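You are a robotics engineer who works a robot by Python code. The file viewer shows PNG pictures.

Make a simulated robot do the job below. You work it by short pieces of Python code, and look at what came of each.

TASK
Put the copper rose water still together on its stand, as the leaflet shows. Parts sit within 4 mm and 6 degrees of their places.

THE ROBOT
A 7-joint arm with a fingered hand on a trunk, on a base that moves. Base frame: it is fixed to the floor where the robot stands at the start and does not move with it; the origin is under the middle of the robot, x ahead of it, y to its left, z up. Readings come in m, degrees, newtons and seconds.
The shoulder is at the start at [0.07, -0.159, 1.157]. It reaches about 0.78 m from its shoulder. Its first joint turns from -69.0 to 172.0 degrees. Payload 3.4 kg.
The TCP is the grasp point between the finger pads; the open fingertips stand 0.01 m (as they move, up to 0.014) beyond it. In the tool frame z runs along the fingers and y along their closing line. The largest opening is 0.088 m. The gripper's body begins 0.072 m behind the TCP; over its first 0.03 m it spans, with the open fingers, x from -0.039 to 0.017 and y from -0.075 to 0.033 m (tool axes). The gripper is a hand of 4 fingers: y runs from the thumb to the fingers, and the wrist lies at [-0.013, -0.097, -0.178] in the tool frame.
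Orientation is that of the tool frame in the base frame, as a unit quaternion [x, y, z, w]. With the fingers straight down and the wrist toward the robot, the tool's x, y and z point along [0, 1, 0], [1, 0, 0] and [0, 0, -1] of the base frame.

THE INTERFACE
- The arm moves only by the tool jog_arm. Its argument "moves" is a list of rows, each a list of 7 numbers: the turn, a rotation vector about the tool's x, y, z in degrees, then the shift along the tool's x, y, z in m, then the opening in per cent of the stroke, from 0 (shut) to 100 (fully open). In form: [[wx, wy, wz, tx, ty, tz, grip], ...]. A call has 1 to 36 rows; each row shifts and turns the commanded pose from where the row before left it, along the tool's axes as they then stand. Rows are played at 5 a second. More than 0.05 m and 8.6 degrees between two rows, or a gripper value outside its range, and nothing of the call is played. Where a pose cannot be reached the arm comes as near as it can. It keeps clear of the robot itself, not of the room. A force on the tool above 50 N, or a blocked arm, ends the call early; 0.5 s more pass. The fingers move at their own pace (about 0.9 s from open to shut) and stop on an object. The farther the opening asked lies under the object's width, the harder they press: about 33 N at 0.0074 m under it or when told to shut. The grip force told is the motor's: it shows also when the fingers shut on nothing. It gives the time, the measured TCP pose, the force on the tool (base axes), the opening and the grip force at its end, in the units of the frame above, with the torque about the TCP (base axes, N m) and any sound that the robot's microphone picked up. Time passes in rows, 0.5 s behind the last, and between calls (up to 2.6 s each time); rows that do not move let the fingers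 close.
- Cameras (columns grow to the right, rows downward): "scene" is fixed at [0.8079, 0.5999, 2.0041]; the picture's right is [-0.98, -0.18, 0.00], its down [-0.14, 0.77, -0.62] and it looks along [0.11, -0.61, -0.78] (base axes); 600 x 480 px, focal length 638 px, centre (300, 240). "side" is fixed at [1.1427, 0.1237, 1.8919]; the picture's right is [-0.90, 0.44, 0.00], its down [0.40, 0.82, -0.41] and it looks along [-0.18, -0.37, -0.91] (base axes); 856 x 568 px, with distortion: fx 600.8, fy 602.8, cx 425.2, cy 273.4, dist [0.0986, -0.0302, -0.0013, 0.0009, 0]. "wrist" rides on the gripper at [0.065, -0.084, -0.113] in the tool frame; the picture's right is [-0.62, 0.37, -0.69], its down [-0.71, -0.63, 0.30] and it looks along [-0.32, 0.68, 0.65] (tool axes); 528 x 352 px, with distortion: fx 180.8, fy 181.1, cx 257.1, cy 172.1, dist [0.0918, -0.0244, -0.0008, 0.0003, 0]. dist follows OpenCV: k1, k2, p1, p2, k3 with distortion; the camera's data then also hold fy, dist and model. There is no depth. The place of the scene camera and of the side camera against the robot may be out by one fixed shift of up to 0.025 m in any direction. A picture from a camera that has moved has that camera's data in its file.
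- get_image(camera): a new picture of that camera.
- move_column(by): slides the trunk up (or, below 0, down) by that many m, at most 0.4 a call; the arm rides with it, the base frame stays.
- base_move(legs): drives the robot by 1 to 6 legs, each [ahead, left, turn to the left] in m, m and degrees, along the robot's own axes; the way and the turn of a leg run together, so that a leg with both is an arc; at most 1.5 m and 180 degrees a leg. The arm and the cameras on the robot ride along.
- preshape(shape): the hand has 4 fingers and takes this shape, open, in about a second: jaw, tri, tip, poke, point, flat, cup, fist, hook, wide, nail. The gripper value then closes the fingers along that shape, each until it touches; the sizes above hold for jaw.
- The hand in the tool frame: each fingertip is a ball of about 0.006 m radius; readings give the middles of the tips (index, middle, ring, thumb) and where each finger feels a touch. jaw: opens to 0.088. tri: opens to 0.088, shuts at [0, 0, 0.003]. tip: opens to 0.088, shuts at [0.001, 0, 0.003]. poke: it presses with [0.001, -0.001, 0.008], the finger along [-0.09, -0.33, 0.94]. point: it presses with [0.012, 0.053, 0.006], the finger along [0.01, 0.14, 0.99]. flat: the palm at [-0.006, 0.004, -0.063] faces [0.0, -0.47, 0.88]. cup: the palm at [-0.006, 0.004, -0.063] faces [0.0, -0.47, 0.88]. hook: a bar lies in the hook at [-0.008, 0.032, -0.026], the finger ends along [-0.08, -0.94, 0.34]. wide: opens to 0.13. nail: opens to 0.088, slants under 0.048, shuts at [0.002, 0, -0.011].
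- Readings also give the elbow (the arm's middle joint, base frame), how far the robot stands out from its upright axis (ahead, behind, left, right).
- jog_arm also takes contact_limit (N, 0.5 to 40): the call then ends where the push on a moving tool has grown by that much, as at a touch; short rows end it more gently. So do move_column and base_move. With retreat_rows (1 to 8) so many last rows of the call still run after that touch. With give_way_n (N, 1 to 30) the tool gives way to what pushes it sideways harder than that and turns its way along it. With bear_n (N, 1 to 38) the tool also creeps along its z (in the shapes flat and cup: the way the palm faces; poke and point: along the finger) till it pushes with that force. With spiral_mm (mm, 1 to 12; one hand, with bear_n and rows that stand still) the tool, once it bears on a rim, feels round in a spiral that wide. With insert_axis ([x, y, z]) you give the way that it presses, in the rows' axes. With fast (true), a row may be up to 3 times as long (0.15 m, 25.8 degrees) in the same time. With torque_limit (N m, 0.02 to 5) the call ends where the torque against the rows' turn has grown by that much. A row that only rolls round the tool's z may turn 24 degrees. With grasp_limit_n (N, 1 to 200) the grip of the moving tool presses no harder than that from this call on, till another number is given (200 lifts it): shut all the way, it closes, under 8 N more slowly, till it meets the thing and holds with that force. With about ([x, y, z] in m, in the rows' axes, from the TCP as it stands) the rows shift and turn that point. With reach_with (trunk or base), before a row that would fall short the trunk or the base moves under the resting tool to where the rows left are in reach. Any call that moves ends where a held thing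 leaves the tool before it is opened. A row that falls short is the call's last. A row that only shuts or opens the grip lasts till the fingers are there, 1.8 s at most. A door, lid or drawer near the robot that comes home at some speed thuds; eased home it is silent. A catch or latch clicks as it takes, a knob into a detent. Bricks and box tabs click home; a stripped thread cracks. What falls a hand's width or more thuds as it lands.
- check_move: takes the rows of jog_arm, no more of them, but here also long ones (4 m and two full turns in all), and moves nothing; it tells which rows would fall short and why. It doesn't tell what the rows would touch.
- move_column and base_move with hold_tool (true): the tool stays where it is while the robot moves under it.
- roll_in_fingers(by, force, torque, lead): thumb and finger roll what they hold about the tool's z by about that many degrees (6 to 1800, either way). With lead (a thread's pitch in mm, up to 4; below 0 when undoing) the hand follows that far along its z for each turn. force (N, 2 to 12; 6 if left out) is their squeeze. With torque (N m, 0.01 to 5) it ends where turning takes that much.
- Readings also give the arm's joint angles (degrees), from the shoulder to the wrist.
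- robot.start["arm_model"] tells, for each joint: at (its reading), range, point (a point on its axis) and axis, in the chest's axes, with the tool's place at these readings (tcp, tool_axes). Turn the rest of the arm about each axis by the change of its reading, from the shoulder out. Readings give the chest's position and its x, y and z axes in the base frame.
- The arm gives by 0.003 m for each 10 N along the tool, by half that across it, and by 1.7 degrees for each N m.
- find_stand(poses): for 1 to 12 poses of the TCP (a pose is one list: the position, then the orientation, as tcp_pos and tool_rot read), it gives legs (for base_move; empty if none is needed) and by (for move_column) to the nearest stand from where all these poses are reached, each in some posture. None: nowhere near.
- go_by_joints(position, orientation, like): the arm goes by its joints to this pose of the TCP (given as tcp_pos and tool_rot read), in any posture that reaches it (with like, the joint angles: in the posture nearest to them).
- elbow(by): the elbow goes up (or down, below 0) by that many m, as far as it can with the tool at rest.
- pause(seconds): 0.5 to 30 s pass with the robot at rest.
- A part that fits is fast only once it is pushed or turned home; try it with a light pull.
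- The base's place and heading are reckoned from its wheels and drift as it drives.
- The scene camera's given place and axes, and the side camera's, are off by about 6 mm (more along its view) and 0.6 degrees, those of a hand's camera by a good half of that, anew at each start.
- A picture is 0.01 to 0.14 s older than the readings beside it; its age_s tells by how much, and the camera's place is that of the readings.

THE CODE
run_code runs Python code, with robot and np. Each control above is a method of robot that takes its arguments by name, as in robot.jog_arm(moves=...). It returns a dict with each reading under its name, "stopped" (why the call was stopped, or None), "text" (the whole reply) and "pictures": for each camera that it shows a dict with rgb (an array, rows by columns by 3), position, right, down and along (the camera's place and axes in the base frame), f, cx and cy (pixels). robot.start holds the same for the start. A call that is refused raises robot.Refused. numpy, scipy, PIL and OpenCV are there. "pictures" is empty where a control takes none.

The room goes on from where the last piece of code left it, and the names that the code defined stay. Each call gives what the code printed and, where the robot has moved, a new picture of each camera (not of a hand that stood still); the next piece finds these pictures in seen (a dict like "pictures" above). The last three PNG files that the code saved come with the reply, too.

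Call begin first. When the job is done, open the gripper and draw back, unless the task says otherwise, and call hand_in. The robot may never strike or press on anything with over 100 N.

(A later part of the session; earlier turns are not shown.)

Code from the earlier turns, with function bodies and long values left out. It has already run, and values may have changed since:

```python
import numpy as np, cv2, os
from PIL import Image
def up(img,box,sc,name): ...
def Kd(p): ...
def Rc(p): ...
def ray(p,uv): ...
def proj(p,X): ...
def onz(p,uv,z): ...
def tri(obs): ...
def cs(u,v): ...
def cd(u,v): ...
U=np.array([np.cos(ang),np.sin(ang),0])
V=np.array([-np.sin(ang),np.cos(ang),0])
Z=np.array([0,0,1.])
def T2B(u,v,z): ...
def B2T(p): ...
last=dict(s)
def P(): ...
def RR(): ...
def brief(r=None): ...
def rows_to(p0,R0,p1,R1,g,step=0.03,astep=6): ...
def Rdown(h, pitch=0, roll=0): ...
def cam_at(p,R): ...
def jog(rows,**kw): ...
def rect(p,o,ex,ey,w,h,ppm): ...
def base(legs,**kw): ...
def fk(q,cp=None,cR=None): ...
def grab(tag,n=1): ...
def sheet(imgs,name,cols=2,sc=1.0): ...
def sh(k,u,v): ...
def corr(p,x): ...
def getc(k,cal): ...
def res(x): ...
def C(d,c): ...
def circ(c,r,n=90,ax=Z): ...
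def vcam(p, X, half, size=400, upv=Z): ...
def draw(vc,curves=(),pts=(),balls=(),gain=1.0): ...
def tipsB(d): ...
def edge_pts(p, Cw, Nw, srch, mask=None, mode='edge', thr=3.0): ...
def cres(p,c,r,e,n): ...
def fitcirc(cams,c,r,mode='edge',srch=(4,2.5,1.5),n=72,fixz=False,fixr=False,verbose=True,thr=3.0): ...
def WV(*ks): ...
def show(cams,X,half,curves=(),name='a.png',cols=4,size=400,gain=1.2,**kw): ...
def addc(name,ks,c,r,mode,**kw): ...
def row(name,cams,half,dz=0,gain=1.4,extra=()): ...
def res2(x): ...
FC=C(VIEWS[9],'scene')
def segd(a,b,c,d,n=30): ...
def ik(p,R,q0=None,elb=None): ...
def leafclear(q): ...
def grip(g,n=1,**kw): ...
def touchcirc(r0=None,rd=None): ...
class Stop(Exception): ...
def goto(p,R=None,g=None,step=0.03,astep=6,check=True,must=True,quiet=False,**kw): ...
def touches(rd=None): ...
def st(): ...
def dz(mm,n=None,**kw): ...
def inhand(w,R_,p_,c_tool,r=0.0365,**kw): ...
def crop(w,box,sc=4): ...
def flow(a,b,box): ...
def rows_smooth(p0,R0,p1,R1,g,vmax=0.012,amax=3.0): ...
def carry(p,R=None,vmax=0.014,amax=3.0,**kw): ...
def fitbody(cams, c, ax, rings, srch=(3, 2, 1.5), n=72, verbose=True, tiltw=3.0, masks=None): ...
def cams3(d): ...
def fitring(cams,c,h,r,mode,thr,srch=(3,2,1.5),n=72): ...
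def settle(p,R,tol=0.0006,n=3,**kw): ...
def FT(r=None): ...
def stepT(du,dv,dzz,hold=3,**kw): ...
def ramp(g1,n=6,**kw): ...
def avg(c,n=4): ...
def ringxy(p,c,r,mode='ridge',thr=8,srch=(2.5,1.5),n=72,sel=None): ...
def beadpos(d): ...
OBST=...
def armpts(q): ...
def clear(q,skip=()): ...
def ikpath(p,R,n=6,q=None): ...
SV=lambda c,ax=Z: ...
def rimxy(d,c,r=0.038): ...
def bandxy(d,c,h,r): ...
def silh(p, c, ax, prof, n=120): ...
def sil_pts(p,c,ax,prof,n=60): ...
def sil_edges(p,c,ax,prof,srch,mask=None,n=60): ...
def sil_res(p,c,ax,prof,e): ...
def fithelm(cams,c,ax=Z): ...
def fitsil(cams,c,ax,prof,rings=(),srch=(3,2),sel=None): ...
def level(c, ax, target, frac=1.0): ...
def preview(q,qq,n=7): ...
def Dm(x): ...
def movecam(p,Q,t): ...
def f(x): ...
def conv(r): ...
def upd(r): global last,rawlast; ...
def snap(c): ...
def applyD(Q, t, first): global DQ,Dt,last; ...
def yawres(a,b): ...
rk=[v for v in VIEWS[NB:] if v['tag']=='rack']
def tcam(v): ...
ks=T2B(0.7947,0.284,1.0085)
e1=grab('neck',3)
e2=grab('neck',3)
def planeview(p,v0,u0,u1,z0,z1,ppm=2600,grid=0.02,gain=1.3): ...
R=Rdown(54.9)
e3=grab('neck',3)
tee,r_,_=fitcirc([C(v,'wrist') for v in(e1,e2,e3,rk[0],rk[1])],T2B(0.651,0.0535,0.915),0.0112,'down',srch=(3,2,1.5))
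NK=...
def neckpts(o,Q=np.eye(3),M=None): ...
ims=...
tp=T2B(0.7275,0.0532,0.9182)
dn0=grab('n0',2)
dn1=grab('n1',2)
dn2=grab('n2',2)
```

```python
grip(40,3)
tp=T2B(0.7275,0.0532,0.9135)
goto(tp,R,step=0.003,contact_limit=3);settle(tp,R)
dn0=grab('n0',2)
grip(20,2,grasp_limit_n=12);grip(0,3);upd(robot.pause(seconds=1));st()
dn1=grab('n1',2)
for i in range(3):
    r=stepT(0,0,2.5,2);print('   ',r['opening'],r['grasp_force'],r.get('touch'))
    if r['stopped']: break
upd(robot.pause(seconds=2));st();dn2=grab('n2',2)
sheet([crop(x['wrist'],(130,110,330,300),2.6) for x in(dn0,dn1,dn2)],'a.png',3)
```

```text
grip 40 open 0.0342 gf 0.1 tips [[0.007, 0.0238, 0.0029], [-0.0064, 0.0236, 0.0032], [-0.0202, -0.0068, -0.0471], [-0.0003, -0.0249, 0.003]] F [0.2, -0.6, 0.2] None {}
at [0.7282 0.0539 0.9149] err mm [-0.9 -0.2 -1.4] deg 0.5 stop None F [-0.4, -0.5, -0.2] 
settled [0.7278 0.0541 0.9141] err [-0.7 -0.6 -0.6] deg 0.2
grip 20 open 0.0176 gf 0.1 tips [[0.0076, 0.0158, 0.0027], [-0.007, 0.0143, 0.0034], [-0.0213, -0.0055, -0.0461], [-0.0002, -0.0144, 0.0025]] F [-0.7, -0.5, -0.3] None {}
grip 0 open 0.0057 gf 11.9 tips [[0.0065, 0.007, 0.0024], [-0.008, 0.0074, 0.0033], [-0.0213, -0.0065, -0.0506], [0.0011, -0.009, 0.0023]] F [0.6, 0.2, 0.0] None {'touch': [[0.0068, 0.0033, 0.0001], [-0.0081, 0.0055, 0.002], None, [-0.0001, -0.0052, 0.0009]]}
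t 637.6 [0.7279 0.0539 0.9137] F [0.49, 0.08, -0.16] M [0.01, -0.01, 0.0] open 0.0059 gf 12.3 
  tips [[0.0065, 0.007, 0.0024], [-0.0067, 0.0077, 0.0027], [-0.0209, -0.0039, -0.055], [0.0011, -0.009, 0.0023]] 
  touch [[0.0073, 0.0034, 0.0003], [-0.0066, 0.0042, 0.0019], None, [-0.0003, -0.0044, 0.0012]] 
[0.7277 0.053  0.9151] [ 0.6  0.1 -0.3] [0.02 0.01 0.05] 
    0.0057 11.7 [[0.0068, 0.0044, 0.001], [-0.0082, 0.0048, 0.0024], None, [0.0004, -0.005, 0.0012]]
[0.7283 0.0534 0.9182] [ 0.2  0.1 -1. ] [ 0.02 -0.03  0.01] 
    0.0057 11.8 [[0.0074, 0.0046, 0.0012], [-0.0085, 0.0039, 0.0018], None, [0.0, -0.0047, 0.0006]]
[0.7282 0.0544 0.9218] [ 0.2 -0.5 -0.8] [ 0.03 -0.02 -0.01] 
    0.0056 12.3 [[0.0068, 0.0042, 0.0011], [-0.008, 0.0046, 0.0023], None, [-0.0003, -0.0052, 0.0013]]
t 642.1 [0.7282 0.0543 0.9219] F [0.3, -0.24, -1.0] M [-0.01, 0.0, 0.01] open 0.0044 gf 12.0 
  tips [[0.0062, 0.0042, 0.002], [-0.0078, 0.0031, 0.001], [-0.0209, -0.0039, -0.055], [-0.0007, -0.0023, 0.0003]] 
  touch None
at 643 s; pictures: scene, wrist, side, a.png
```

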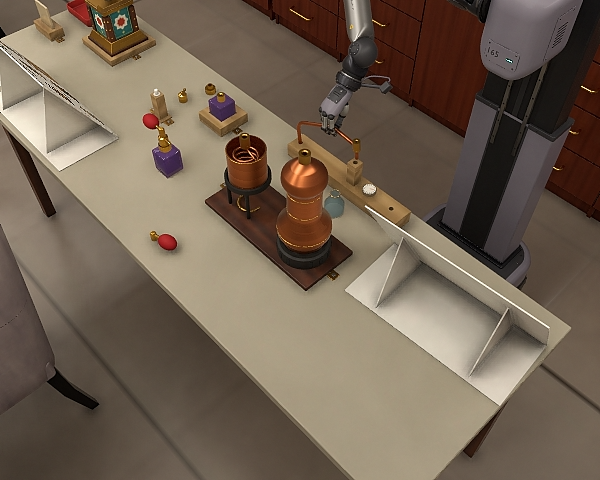

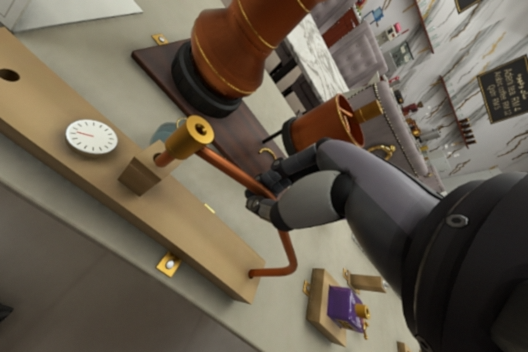

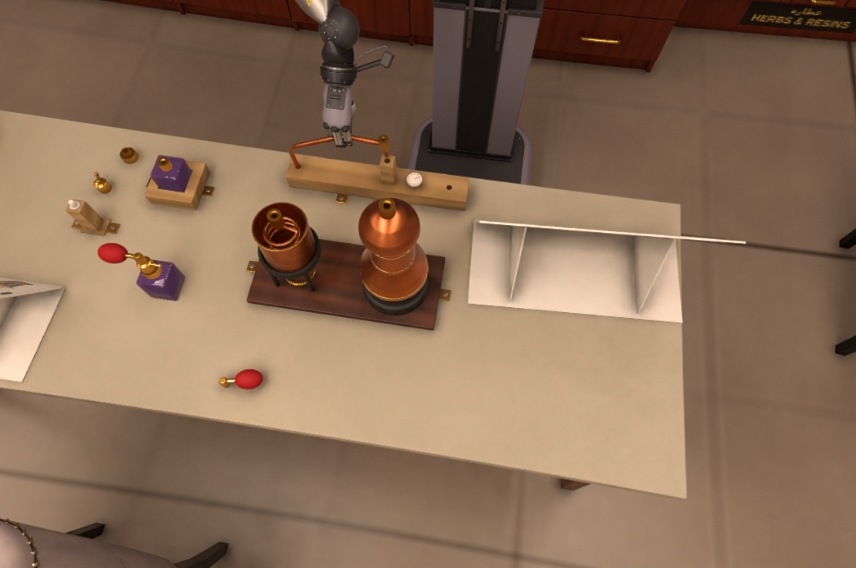

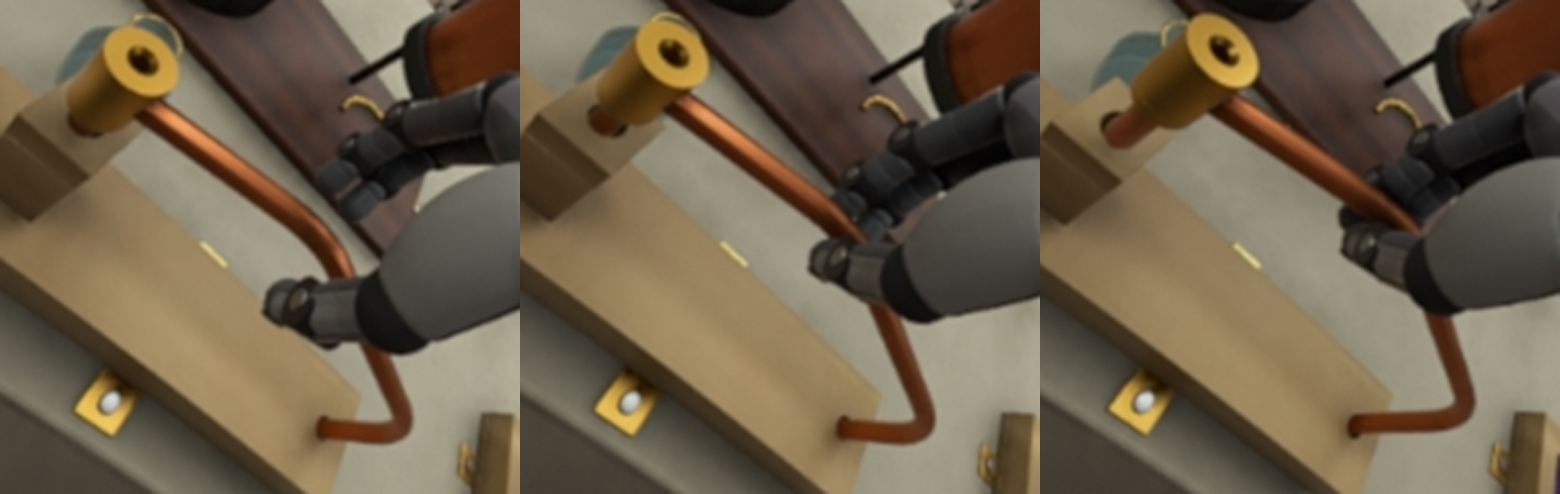

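```python
r=goto(T2B(0.7277,0.0535,0.9045),R,step=0.0015,contact_limit=3,must=False);st()
ramp(40,4);grip(40,2)
tp=T2B(0.7275,0.0535,0.9155)
goto(tp,R,step=0.003,contact_limit=3);settle(tp,R,tol=0.0005,n=4)
dn0=grab('n0',2)
fitcirc([C(dn0,'wrist')],tee,0.0103,'down',srch=(2,1.5),fixz=True)
grip(20,2,grasp_limit_n=5);grip(0,4);upd(robot.pause(seconds=2));st()
upd(robot.pause(seconds=3));st()
```

```text
at [0.7268 0.0521 0.9099] err mm [ 1.5  0.6 -5.4] deg 0.2 stop stopped in row 11: the held thing left the tool; the commanded pose is now the measured one F [-0.2, 0.2, 0.8] 
t 645.2 [0.7268 0.0521 0.9099] F [-0.2, 0.2, 0.8] M [-0.02, 0.01, 0.0] open 0.0002 gf 11.8 
  tips [[0.0076, 0.0026, 0.0023], [-0.0081, 0.0018, 0.0019], [-0.0208, -0.0063, -0.048], [0.0013, -0.0027, 0.0011]] 
  touch [[0.0088, 0.0049, -0.0107], None, None, None] stopped in row 11: the held thing left the tool; the commanded pose is now the measured one
t 648.1 [0.7266 0.0524 0.9086] F [0.01, -0.13, 0.0] M [0.01, -0.01, 0.01] open 0.0347 gf 0.0 
  tips [[0.0083, 0.0225, 0.003], [-0.0074, 0.0241, 0.0032], [-0.021, -0.0059, -0.0472], [-0.0004, -0.0239, 0.0035]] 
  touch None 
grip 40 open 0.0347 gf 0.1 tips [[0.0083, 0.0225, 0.003], [-0.0074, 0.0241, 0.0032], [-0.021, -0.0059, -0.0472], [-0.0004, -0.0239, 0.0035]] F [-1.3, -0.1, 0.6] None {}
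at [0.7284 0.0546 0.9168] err mm [-1.4 -0.4 -1.3] deg 0.2 stop None F [0.1, 0.7, 0.7] 
settled [0.7283 0.0536 0.9149] err [-0.7  0.4  0.6] deg 0.3
T [0.6486 0.0528 0.9151] r 0.0114 med|res| 0.24 [18]
grip 20 open 0.0157 gf 0.1 tips [[0.0068, 0.0145, 0.0046], [-0.007, 0.0149, 0.004], [-0.021, -0.0059, -0.0472], [0.0003, -0.015, 0.0034]] F [0.9, 0.6, -0.8] None {}
grip 0 open 0.0 gf 4.7 tips [[0.0081, 0.0037, 0.0043], [-0.0077, 0.0011, 0.0018], [-0.0214, -0.0065, -0.0522], [0.0001, -0.0067, 0.0022]] F [-0.3, -1.0, 0.1] None {'touch': [[0.0079, 0.002, -0.0064], None, None, [-0.0002, -0.0058, -0.0063]]}
t 657.9 [0.7267 0.0541 0.9167] F [0.3, -0.22, -0.08] M [-0.02, 0.02, -0.03] open 0.0 gf 5.4 
  tips [[0.0081, 0.0037, 0.0043], [-0.0077, 0.0011, 0.0018], [-0.0204, -0.004, -0.054], [0.0001, -0.0067, 0.0022]] 
  touch [[0.0081, 0.0013, -0.0069], None, None, [0.0007, -0.0052, -0.0062]] 
t 660.9 [0.7267 0.0541 0.9167] F [0.23, -0.51, -0.05] M [-0.02, 0.0, -0.03] open 0.0 gf 5.1 
  tips [[0.0081, 0.0037, 0.0043], [-0.0077, 0.0011, 0.0018], [-0.0204, -0.004, -0.054], [0.001, -0.0076, 0.0031]] 
  touch [[0.0084, 0.0024, -0.0063], [-0.0063, -0.0008, -0.0009], None, [0.0008, -0.0056, -0.0075]]
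at 661 s; pictures: scene, wrist, side
```

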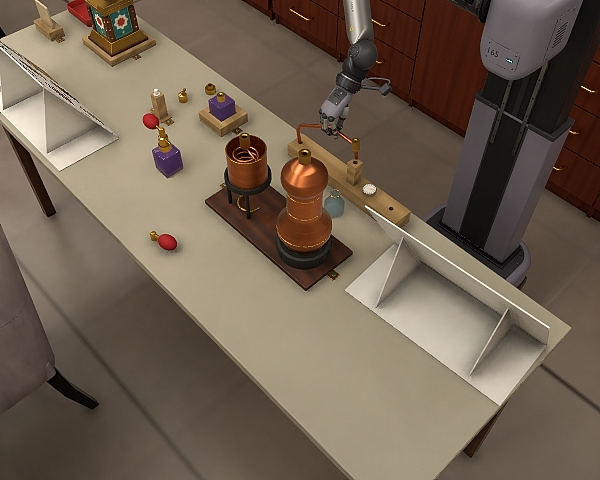

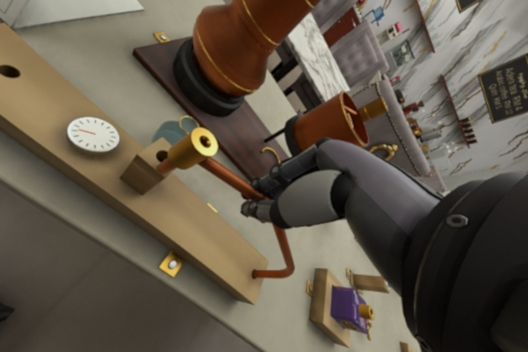

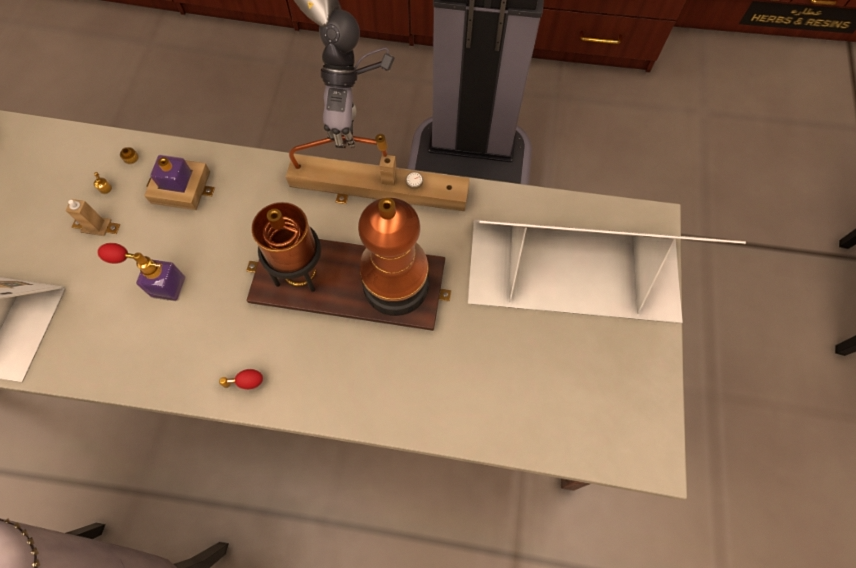

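```python
d=grab('nlean',3)
ims=[draw(vcam(p,tee+0.1*U-0.04*Z,0.135,520),[neckpts(tee)],gain=1.2) for p in cams3(d)]+[draw(vcam(p,tee-0.025*Z,0.05,520),[circ(tee,0.01,20)],gain=1.2) for p in cams3(d)]
sheet(ims,'a.png',3)
```

```text
at 661 s; pictures: scene, wrist, side, a.png
```

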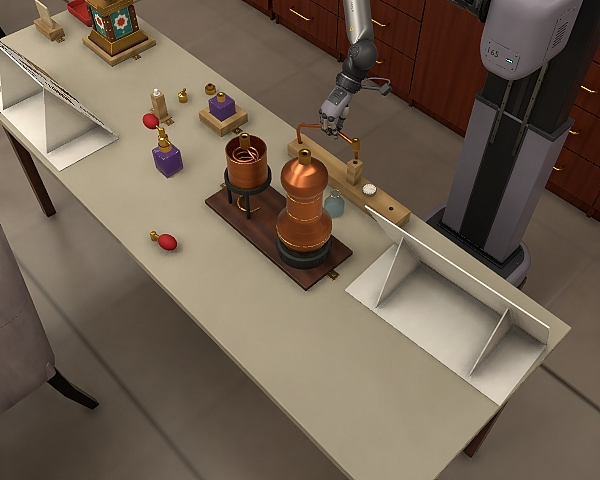

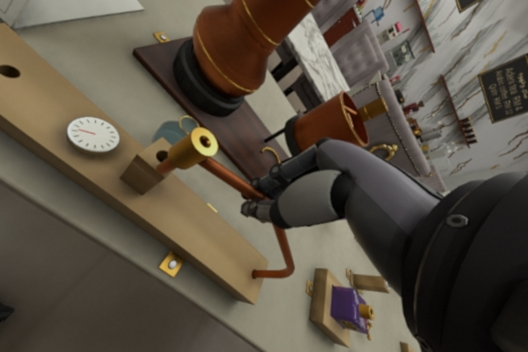

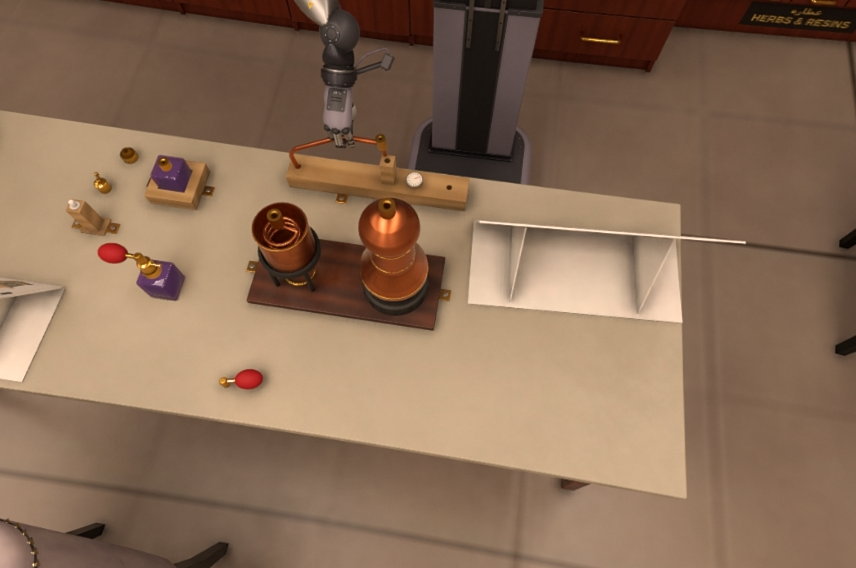

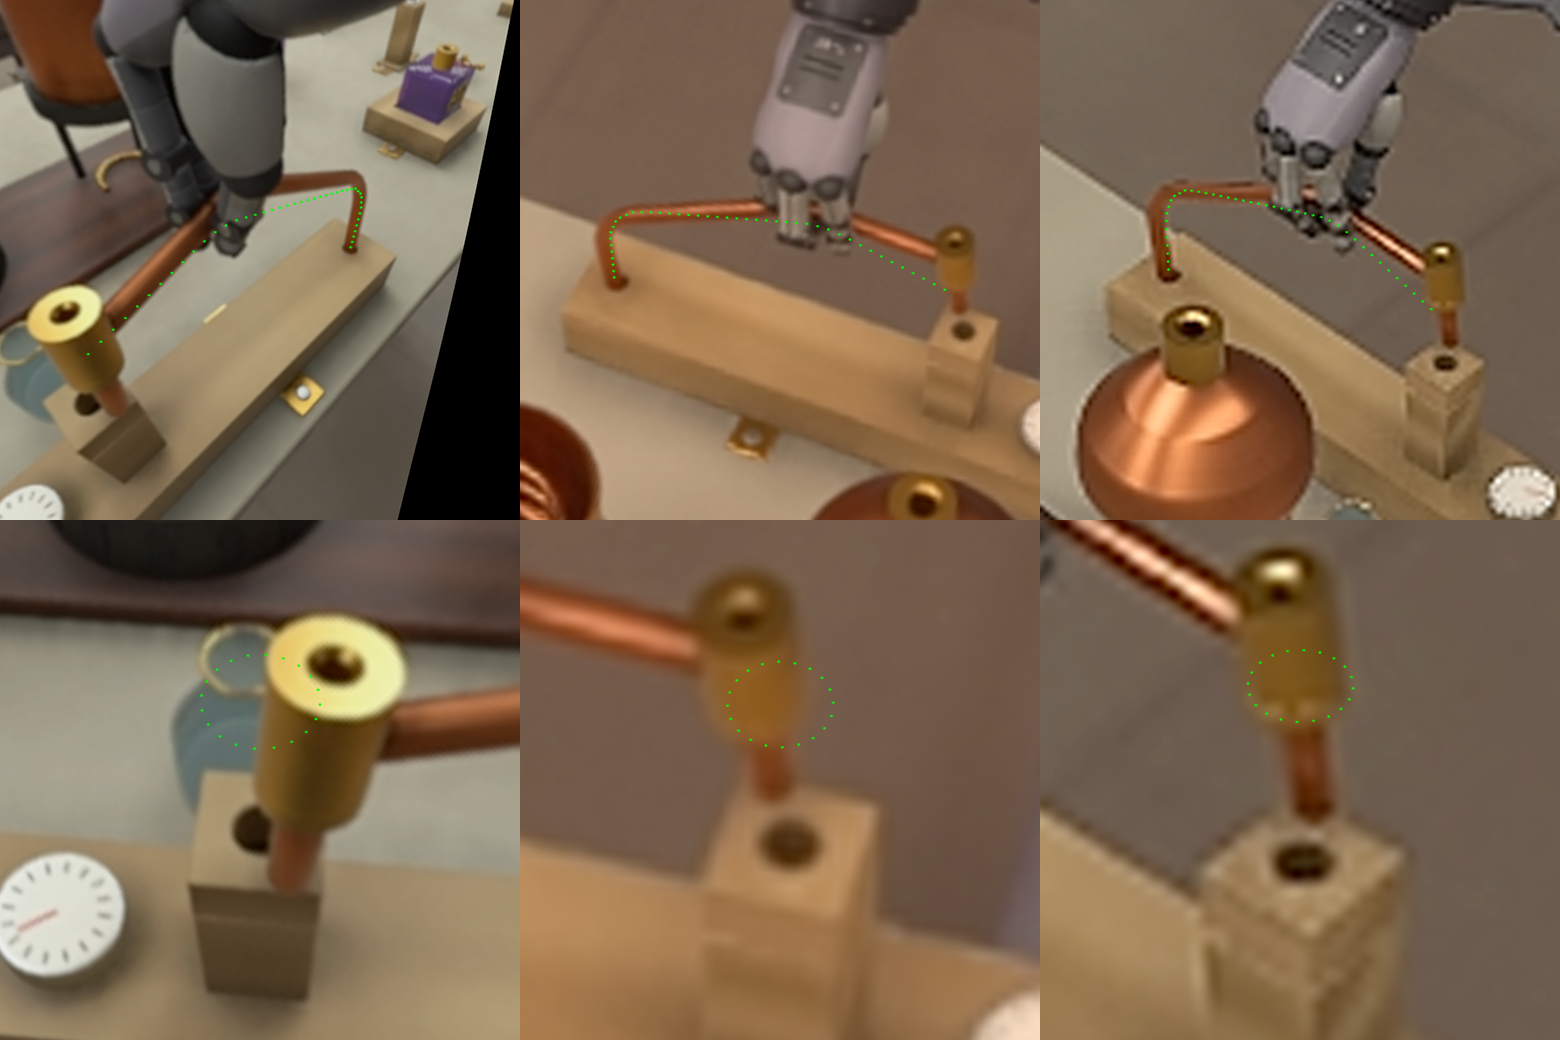

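```python
vcs=[vcam(p,tee-0.025*Z,0.05,520) for p in cams3(d)]
for n,pk in dict(top=[(336,145),(223,92),(239,53)],tip=[(288,355),(254,267),(272,288)],hole=[(254,308),(270,325),(263,343)]).items():
    X,e=tri(list(zip(vcs,pk)));print(n,B2T(X),np.round(e,4))
st()
```

```text
top [0.662  0.0468 0.9328] [0.0012 0.0015 0.0004]
tip [0.657  0.0427 0.8714] [0.0012 0.0013 0.0001]
hole [0.6497 0.0541 0.8697] [0.0004 0.0005 0.0003]
t 661.4 [0.7267 0.0541 0.9167] F [0.28, -0.31, 0.05] M [-0.02, -0.01, -0.03] open 0.0 gf 5.3 
  tips [[0.0081, 0.0037, 0.0043], [-0.0077, 0.0011, 0.0018], [-0.0204, -0.004, -0.054], [0.001, -0.0076, 0.0031]] 
  touch [[0.0085, 0.0025, -0.0067], [-0.0073, -0.0001, -0.0015], None, [0.0011, -0.0062, -0.0066]]
at 661 s; pictures: none, as the robot has not moved
```

```python
import inspect
st()
```

```text
t 661.4 [0.7267 0.0541 0.9167] F [0.28, -0.31, 0.05] M [-0.02, -0.01, -0.03] open 0.0 gf 5.3 
  tips [[0.0081, 0.0037, 0.0043], [-0.0077, 0.0011, 0.0018], [-0.0204, -0.004, -0.054], [0.001, -0.0076, 0.0031]] 
  touch [[0.0085, 0.0025, -0.0067], [-0.0073, -0.0001, -0.0015], None, [0.0011, -0.0062, -0.0066]]
at 661 s; pictures: none, as the robot has not moved
```

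```python
d=grab('neck_now',3)
cs=cams3(d)
print(NK)
tiles=[]
for X,h in [(T2B(0.655,0.05,0.895),0.06),(T2B(0.75,0.054,0.88),0.14),(T2B(0.85,0.055,0.82),0.06)]:
    for c in cs: tiles.append(draw(vcam(c,X,h,420),gain=1.3))
sheet(tiles,'a.png',3)
Image.fromarray(d['side']['rgb']).save('b.png')
Image.fromarray(cv2.resize(d['wrist']['rgb'],None,fx=2,fy=2,interpolation=cv2.INTER_CUBIC)).save('c.png')
```

```text
[[ 0.01   -0.016 ]
 [ 0.03   -0.0105]
 [ 0.05   -0.005 ]
 [ 0.066  -0.0003]
 [ 0.076   0.0012]
 [ 0.086  -0.0008]
 [ 0.11   -0.0105]
 [ 0.14   -0.023 ]
 [ 0.17   -0.0355]
 [ 0.184  -0.042 ]
 [ 0.195  -0.054 ]
 [ 0.2    -0.07  ]
 [ 0.2    -0.09  ]
 [ 0.2    -0.113 ]]
at 662 s; pictures: scene, wrist, side, a.png, b.png, c.png
```

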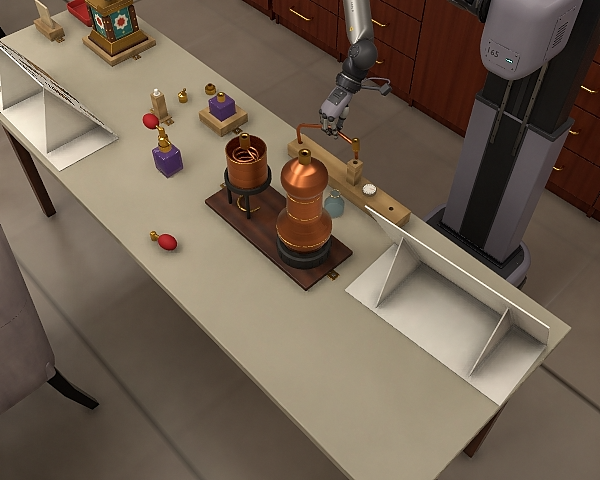

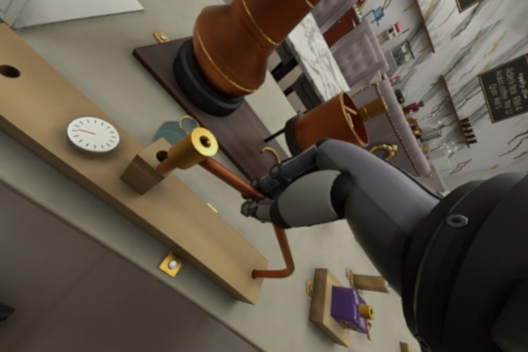

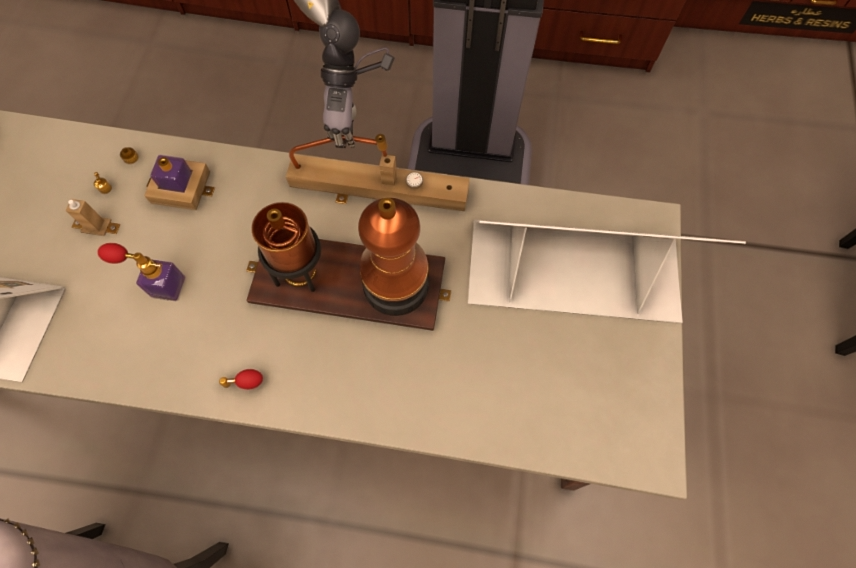

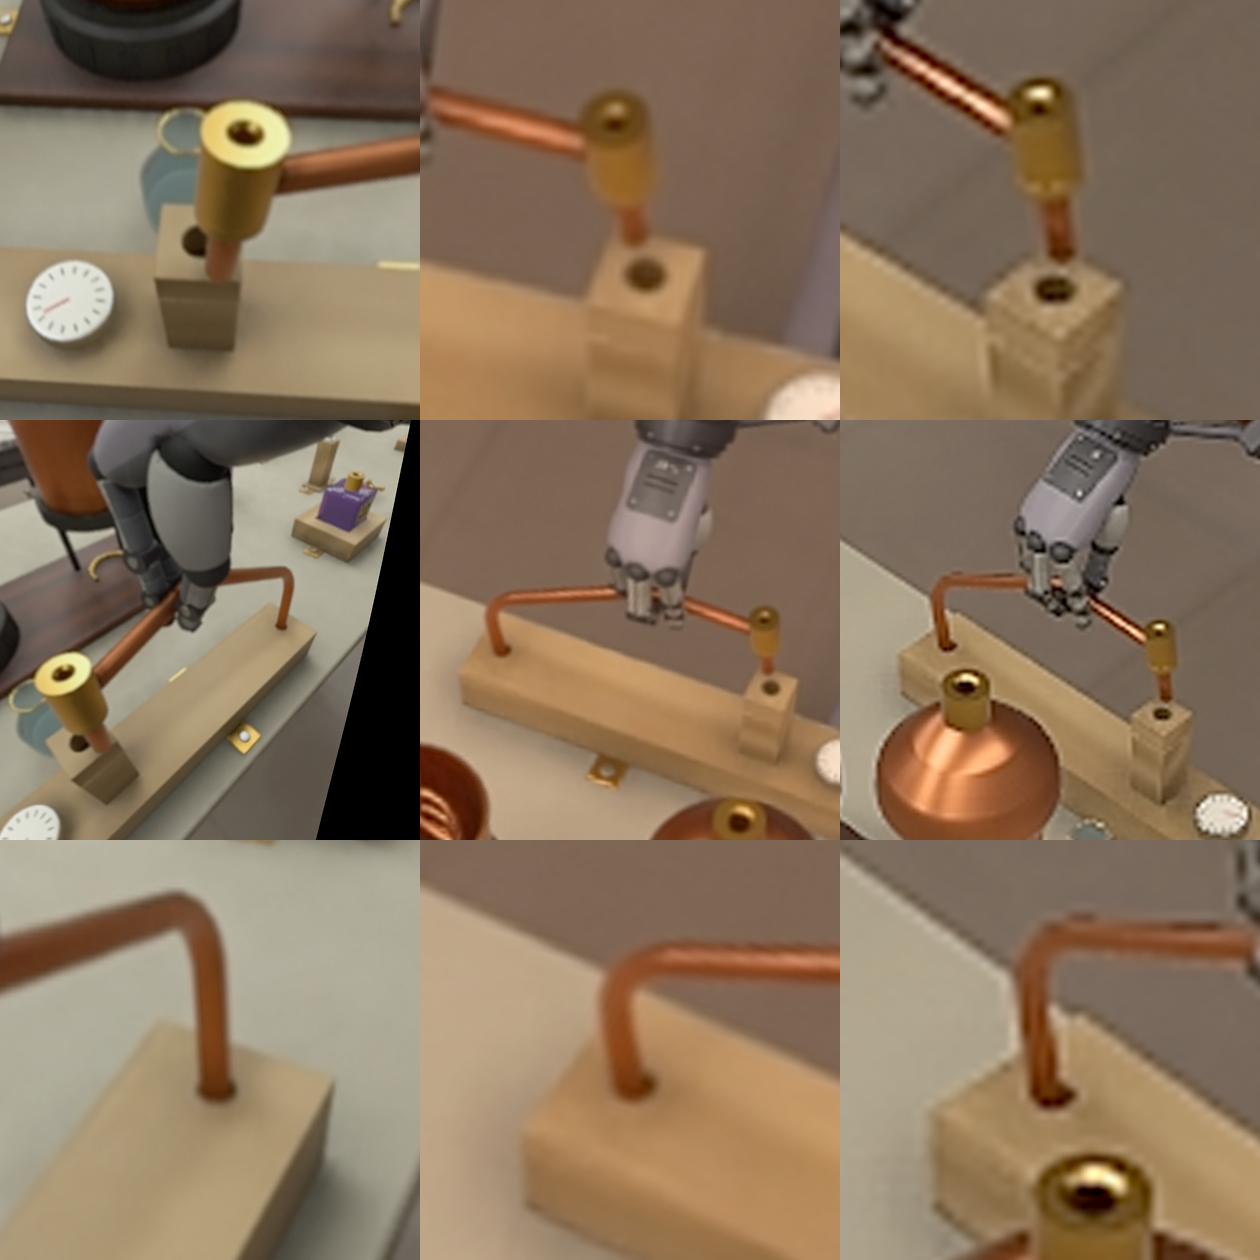

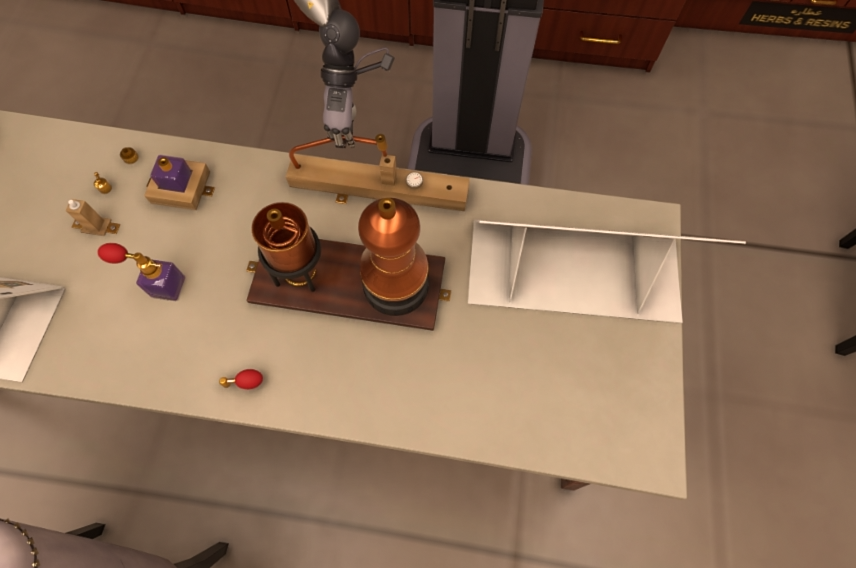

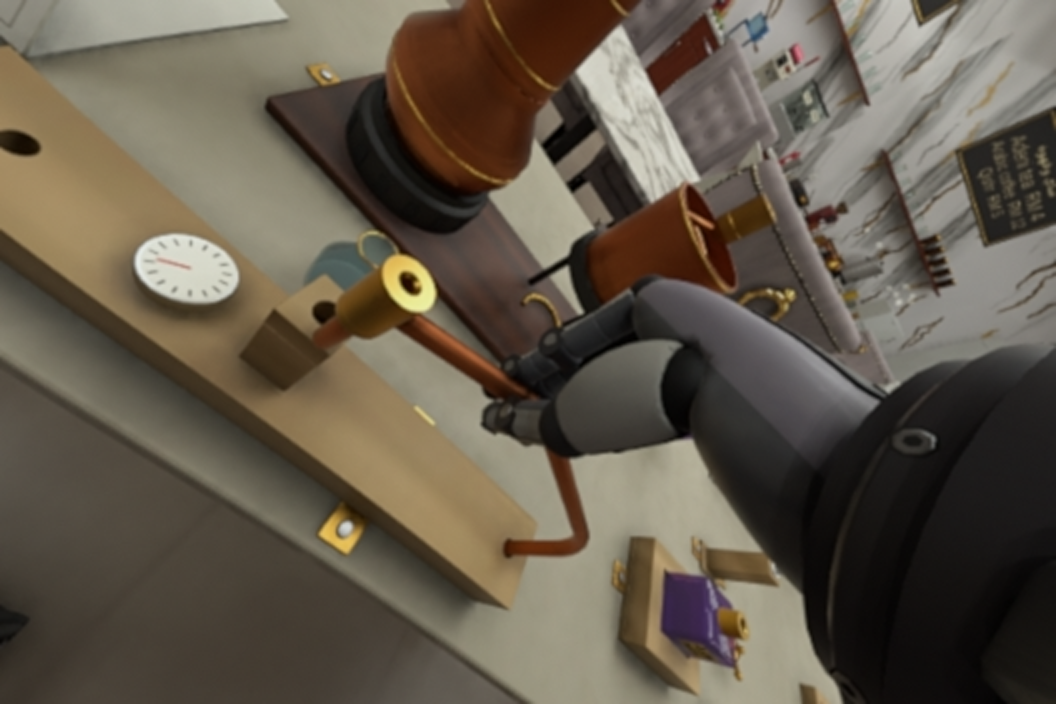

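```python
for i in range(5):
    stepT(0.25,0.3,3.0,hold=3)
st()
d=grab('neck_l1',2)
cs=cams3(d)
tiles=[]
for X,h in [(T2B(0.655,0.05,0.905),0.06),(T2B(0.85,0.055,0.82),0.06)]:
    for c in cs: tiles.append(draw(vcam(c,X,h,420),gain=1.3))
sheet(tiles,'a.png',3)
```

```text
[0.7288 0.0538 0.919 ] [ 1.1 -0.1 -1.6] [-0.05  0.03  0.  ] 
[0.729  0.0525 0.9233] [ 1.2 -0.2 -1.3] [ 0.    0.   -0.03] 
[0.7292 0.0542 0.9246] [ 0.7  0.1 -1.7] [-0.01  0.02 -0.02] 
[0.7279 0.0552 0.9281] [ 0.5 -0.1 -1.1] [ 0.03 -0.   -0.06] 
[0.7266 0.0546 0.9321] [ 0.3 -0.4 -0.8] [ 0.01  0.01 -0.01] 
t 666.6 [0.7266 0.0546 0.9321] F [0.01, -0.51, -0.76] M [0.01, 0.0, -0.01] open 0.0 gf 5.0 
  tips [[0.0084, 0.002, 0.0039], [-0.0083, 0.0011, 0.0017], [-0.0204, -0.004, -0.054], [0.0006, -0.006, 0.0019]] 
  touch [[0.0071, 0.002, -0.0085], None, None, [0.0005, -0.0072, -0.0067]]
at 667 s; pictures: scene, wrist, side, a.png
```

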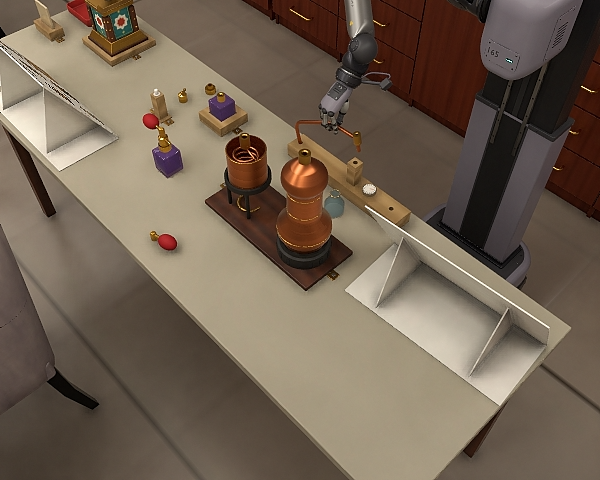

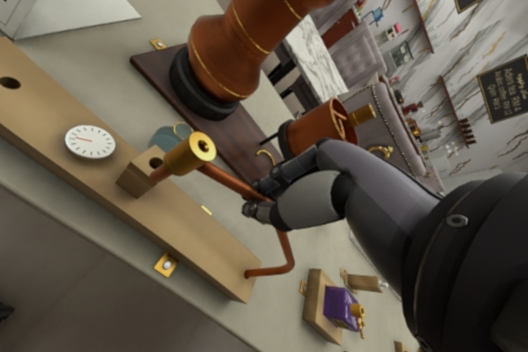

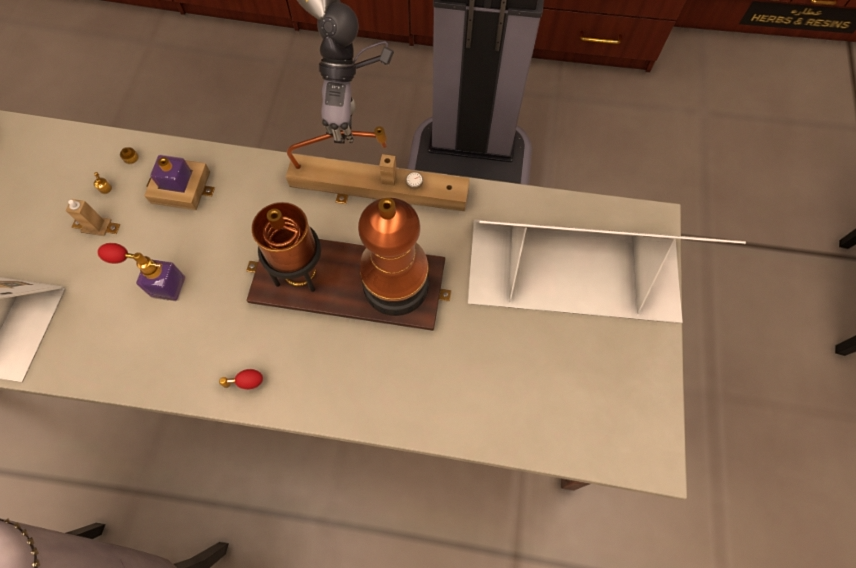

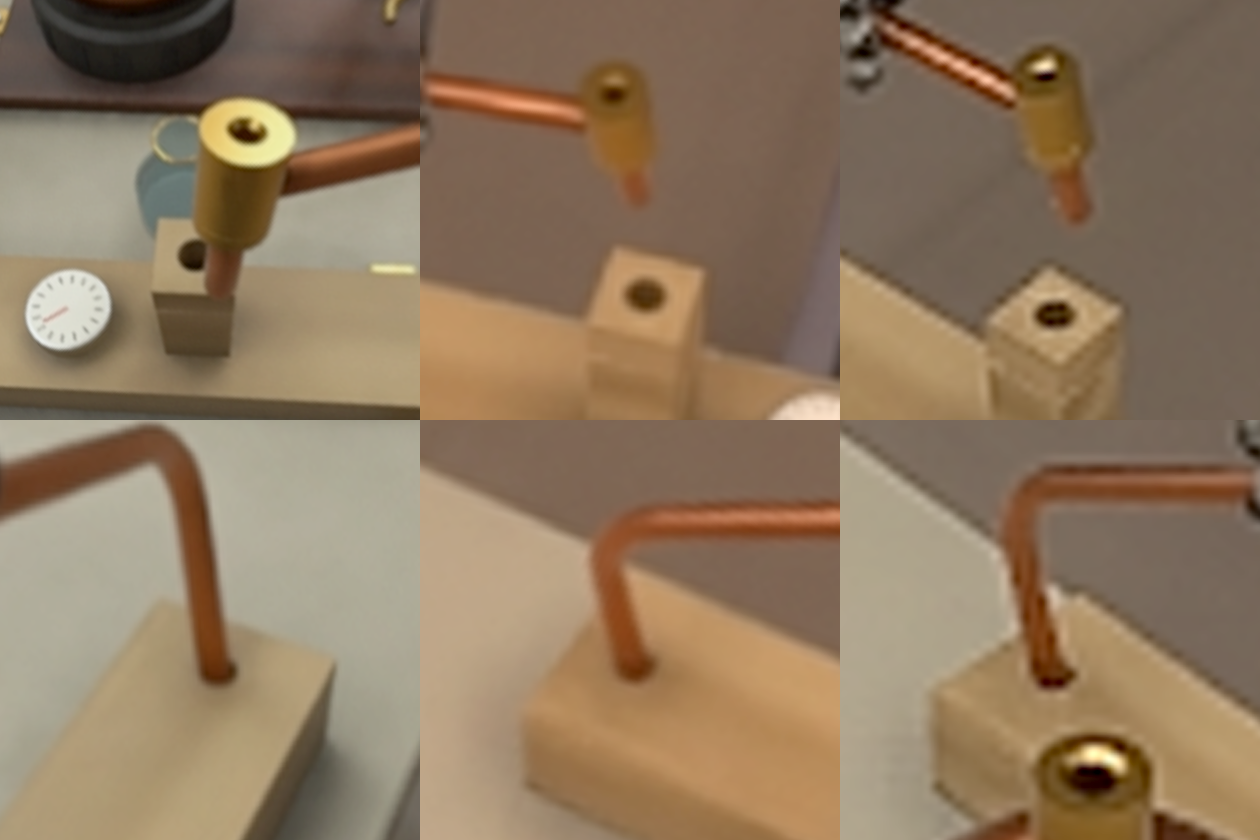

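```python
def tri_t(cs,X,h,picks,size=420):
    obs=[(vcam(c,X,h,size),uv) for c,uv in zip(cs,picks) if uv is not None]
    Xr,e=tri(obs);return Xr,np.round(np.array(e)*1000,1)
X=T2B(0.655,0.05,0.905)
a,e=tri_t(cs,X,0.06,[(247,129),(194,92),(205,68)]);print('tee',B2T(a),e)
b,e=tri_t(cs,X,0.06,[(222,283),(217,195),(235,211)]);print('spig',B2T(b),e)
ax=(a-b)/np.linalg.norm(a-b);print(np.linalg.norm(a-b),'tilt u,v',np.degrees(ax@U),np.degrees(ax@V))
X=T2B(0.85,0.055,0.82)
l,e=tri_t(cs,X,0.06,[(217,252),(213,250),(210,258)]);print('leg',B2T(l),e)
print(tcam(d) if False else '')
```

```text
tee [0.6625 0.0432 0.95  ] [0.7 1.  0.4]
spig [0.6586 0.034  0.8905] [0.7 1.1 0.4]
0.06039971345957922 tilt u,v 3.7300794890330113 8.667371992206927
leg [0.8507 0.0539 0.8002] [1.2 1.3 0.3]
at 667 s; pictures: none, as the robot has not moved
```

```python
p0=P().copy()
goto(p0-0.002*Z,Rdown(46.0),step=0.002,astep=1.5)
st()
d=grab('neck_l2',2)
cs=cams3(d)
tiles=[]
XA=T2B(0.655,0.05,0.915);XB=T2B(0.85,0.055,0.83)
for X,h in [(XA,0.06),(XB,0.06)]:
    for c in cs: tiles.append(draw(vcam(c,X,h,420),gain=1.3))
sheet(tiles,'a.png',3)
```

```text
at [0.7287 0.0551 0.9284] err mm [-2.1  0.8  1.7] deg 0.4 stop None F [0.6, -0.2, -2.0] 
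t 669.0 [0.7287 0.0551 0.9284] F [0.6, -0.2, -2.0] M [0.02, 0.03, -0.01] open 0.0 gf 4.9 
  tips [[0.0084, 0.002, 0.0039], [-0.0083, 0.0011, 0.0017], [-0.0204, -0.004, -0.054], [0.0006, -0.006, 0.0019]] 
  touch [[0.007, 0.0017, -0.0086], None, None, [0.0022, -0.0057, -0.0059]]
at 670 s; pictures: scene, wrist, side, a.png
```

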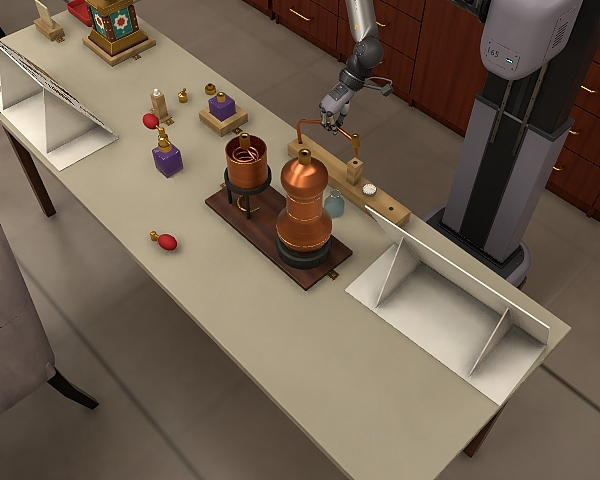

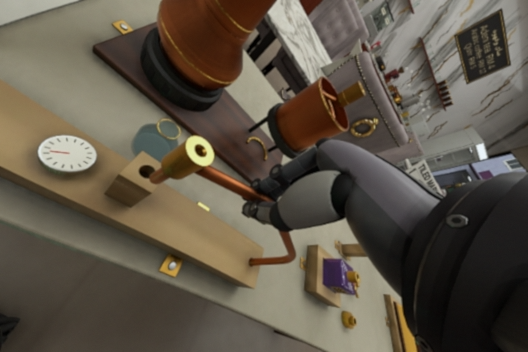

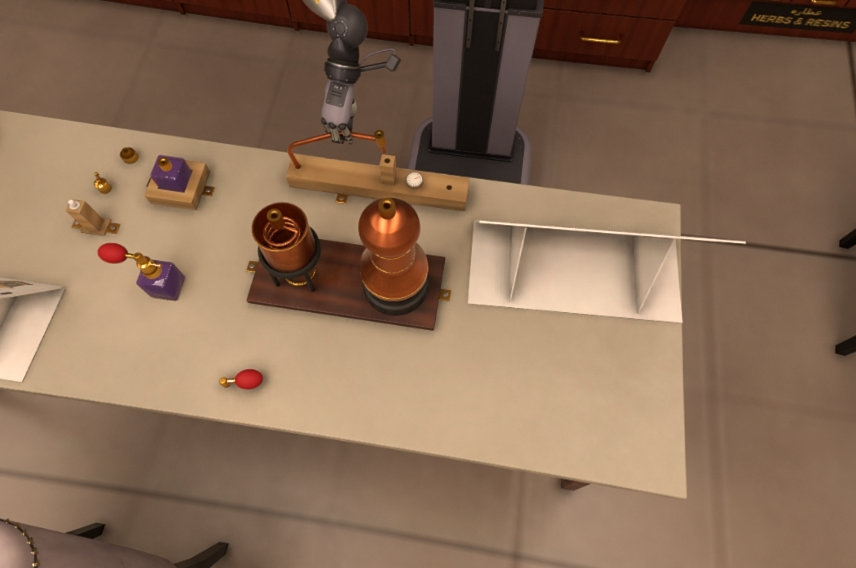

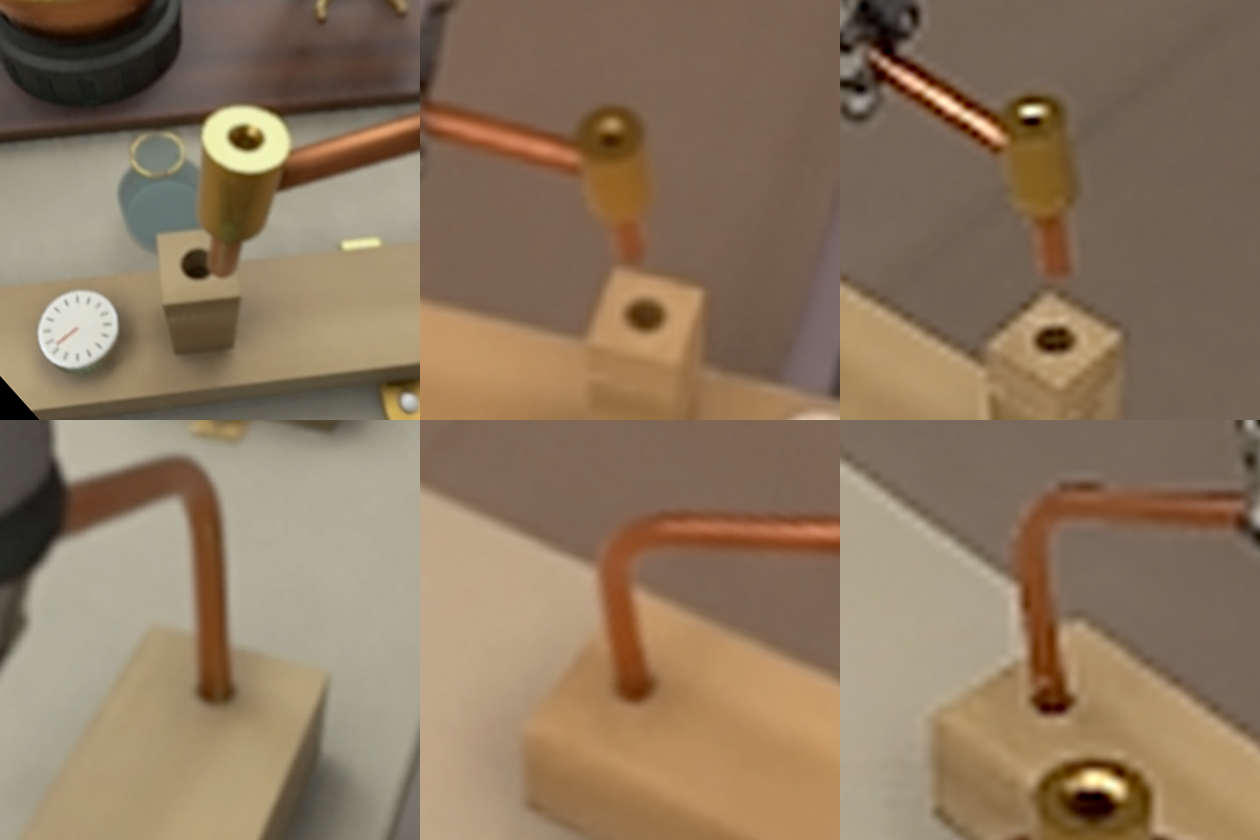

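```python
a,e=tri_t(cs,XA,0.06,[(246,138),(190,132),(192,112)]);print('tee',B2T(a),e)
b,e=tri_t(cs,XA,0.06,[(224,263),(208,256),(215,270)]);print('spig',B2T(b),e)
ax=(a-b)/np.linalg.norm(a-b);print(np.linalg.norm(a-b),'tilt u,v',np.degrees(ax@U),np.degrees(ax@V))
l,e=tri_t(cs,XB,0.06,[(216,272),(214,269),(211,281)]);print('leg',B2T(l),e)
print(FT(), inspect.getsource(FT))
r=upd(robot.pause(seconds=2));print(FT());st()
```

```text
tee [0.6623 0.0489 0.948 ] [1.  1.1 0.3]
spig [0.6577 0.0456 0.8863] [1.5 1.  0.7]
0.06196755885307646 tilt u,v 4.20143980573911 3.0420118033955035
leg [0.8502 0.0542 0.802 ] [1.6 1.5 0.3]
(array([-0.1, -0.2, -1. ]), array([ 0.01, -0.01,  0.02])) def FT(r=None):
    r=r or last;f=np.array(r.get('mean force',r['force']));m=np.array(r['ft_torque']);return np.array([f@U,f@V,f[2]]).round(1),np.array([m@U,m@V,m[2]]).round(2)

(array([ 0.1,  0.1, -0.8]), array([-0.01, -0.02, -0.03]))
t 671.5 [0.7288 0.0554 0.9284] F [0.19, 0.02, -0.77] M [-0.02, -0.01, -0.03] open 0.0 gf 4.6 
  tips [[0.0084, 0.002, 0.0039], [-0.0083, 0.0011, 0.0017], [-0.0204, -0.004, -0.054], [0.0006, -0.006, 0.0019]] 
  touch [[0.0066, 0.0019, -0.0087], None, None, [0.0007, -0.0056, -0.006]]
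at 672 s; pictures: scene, wrist, side
```

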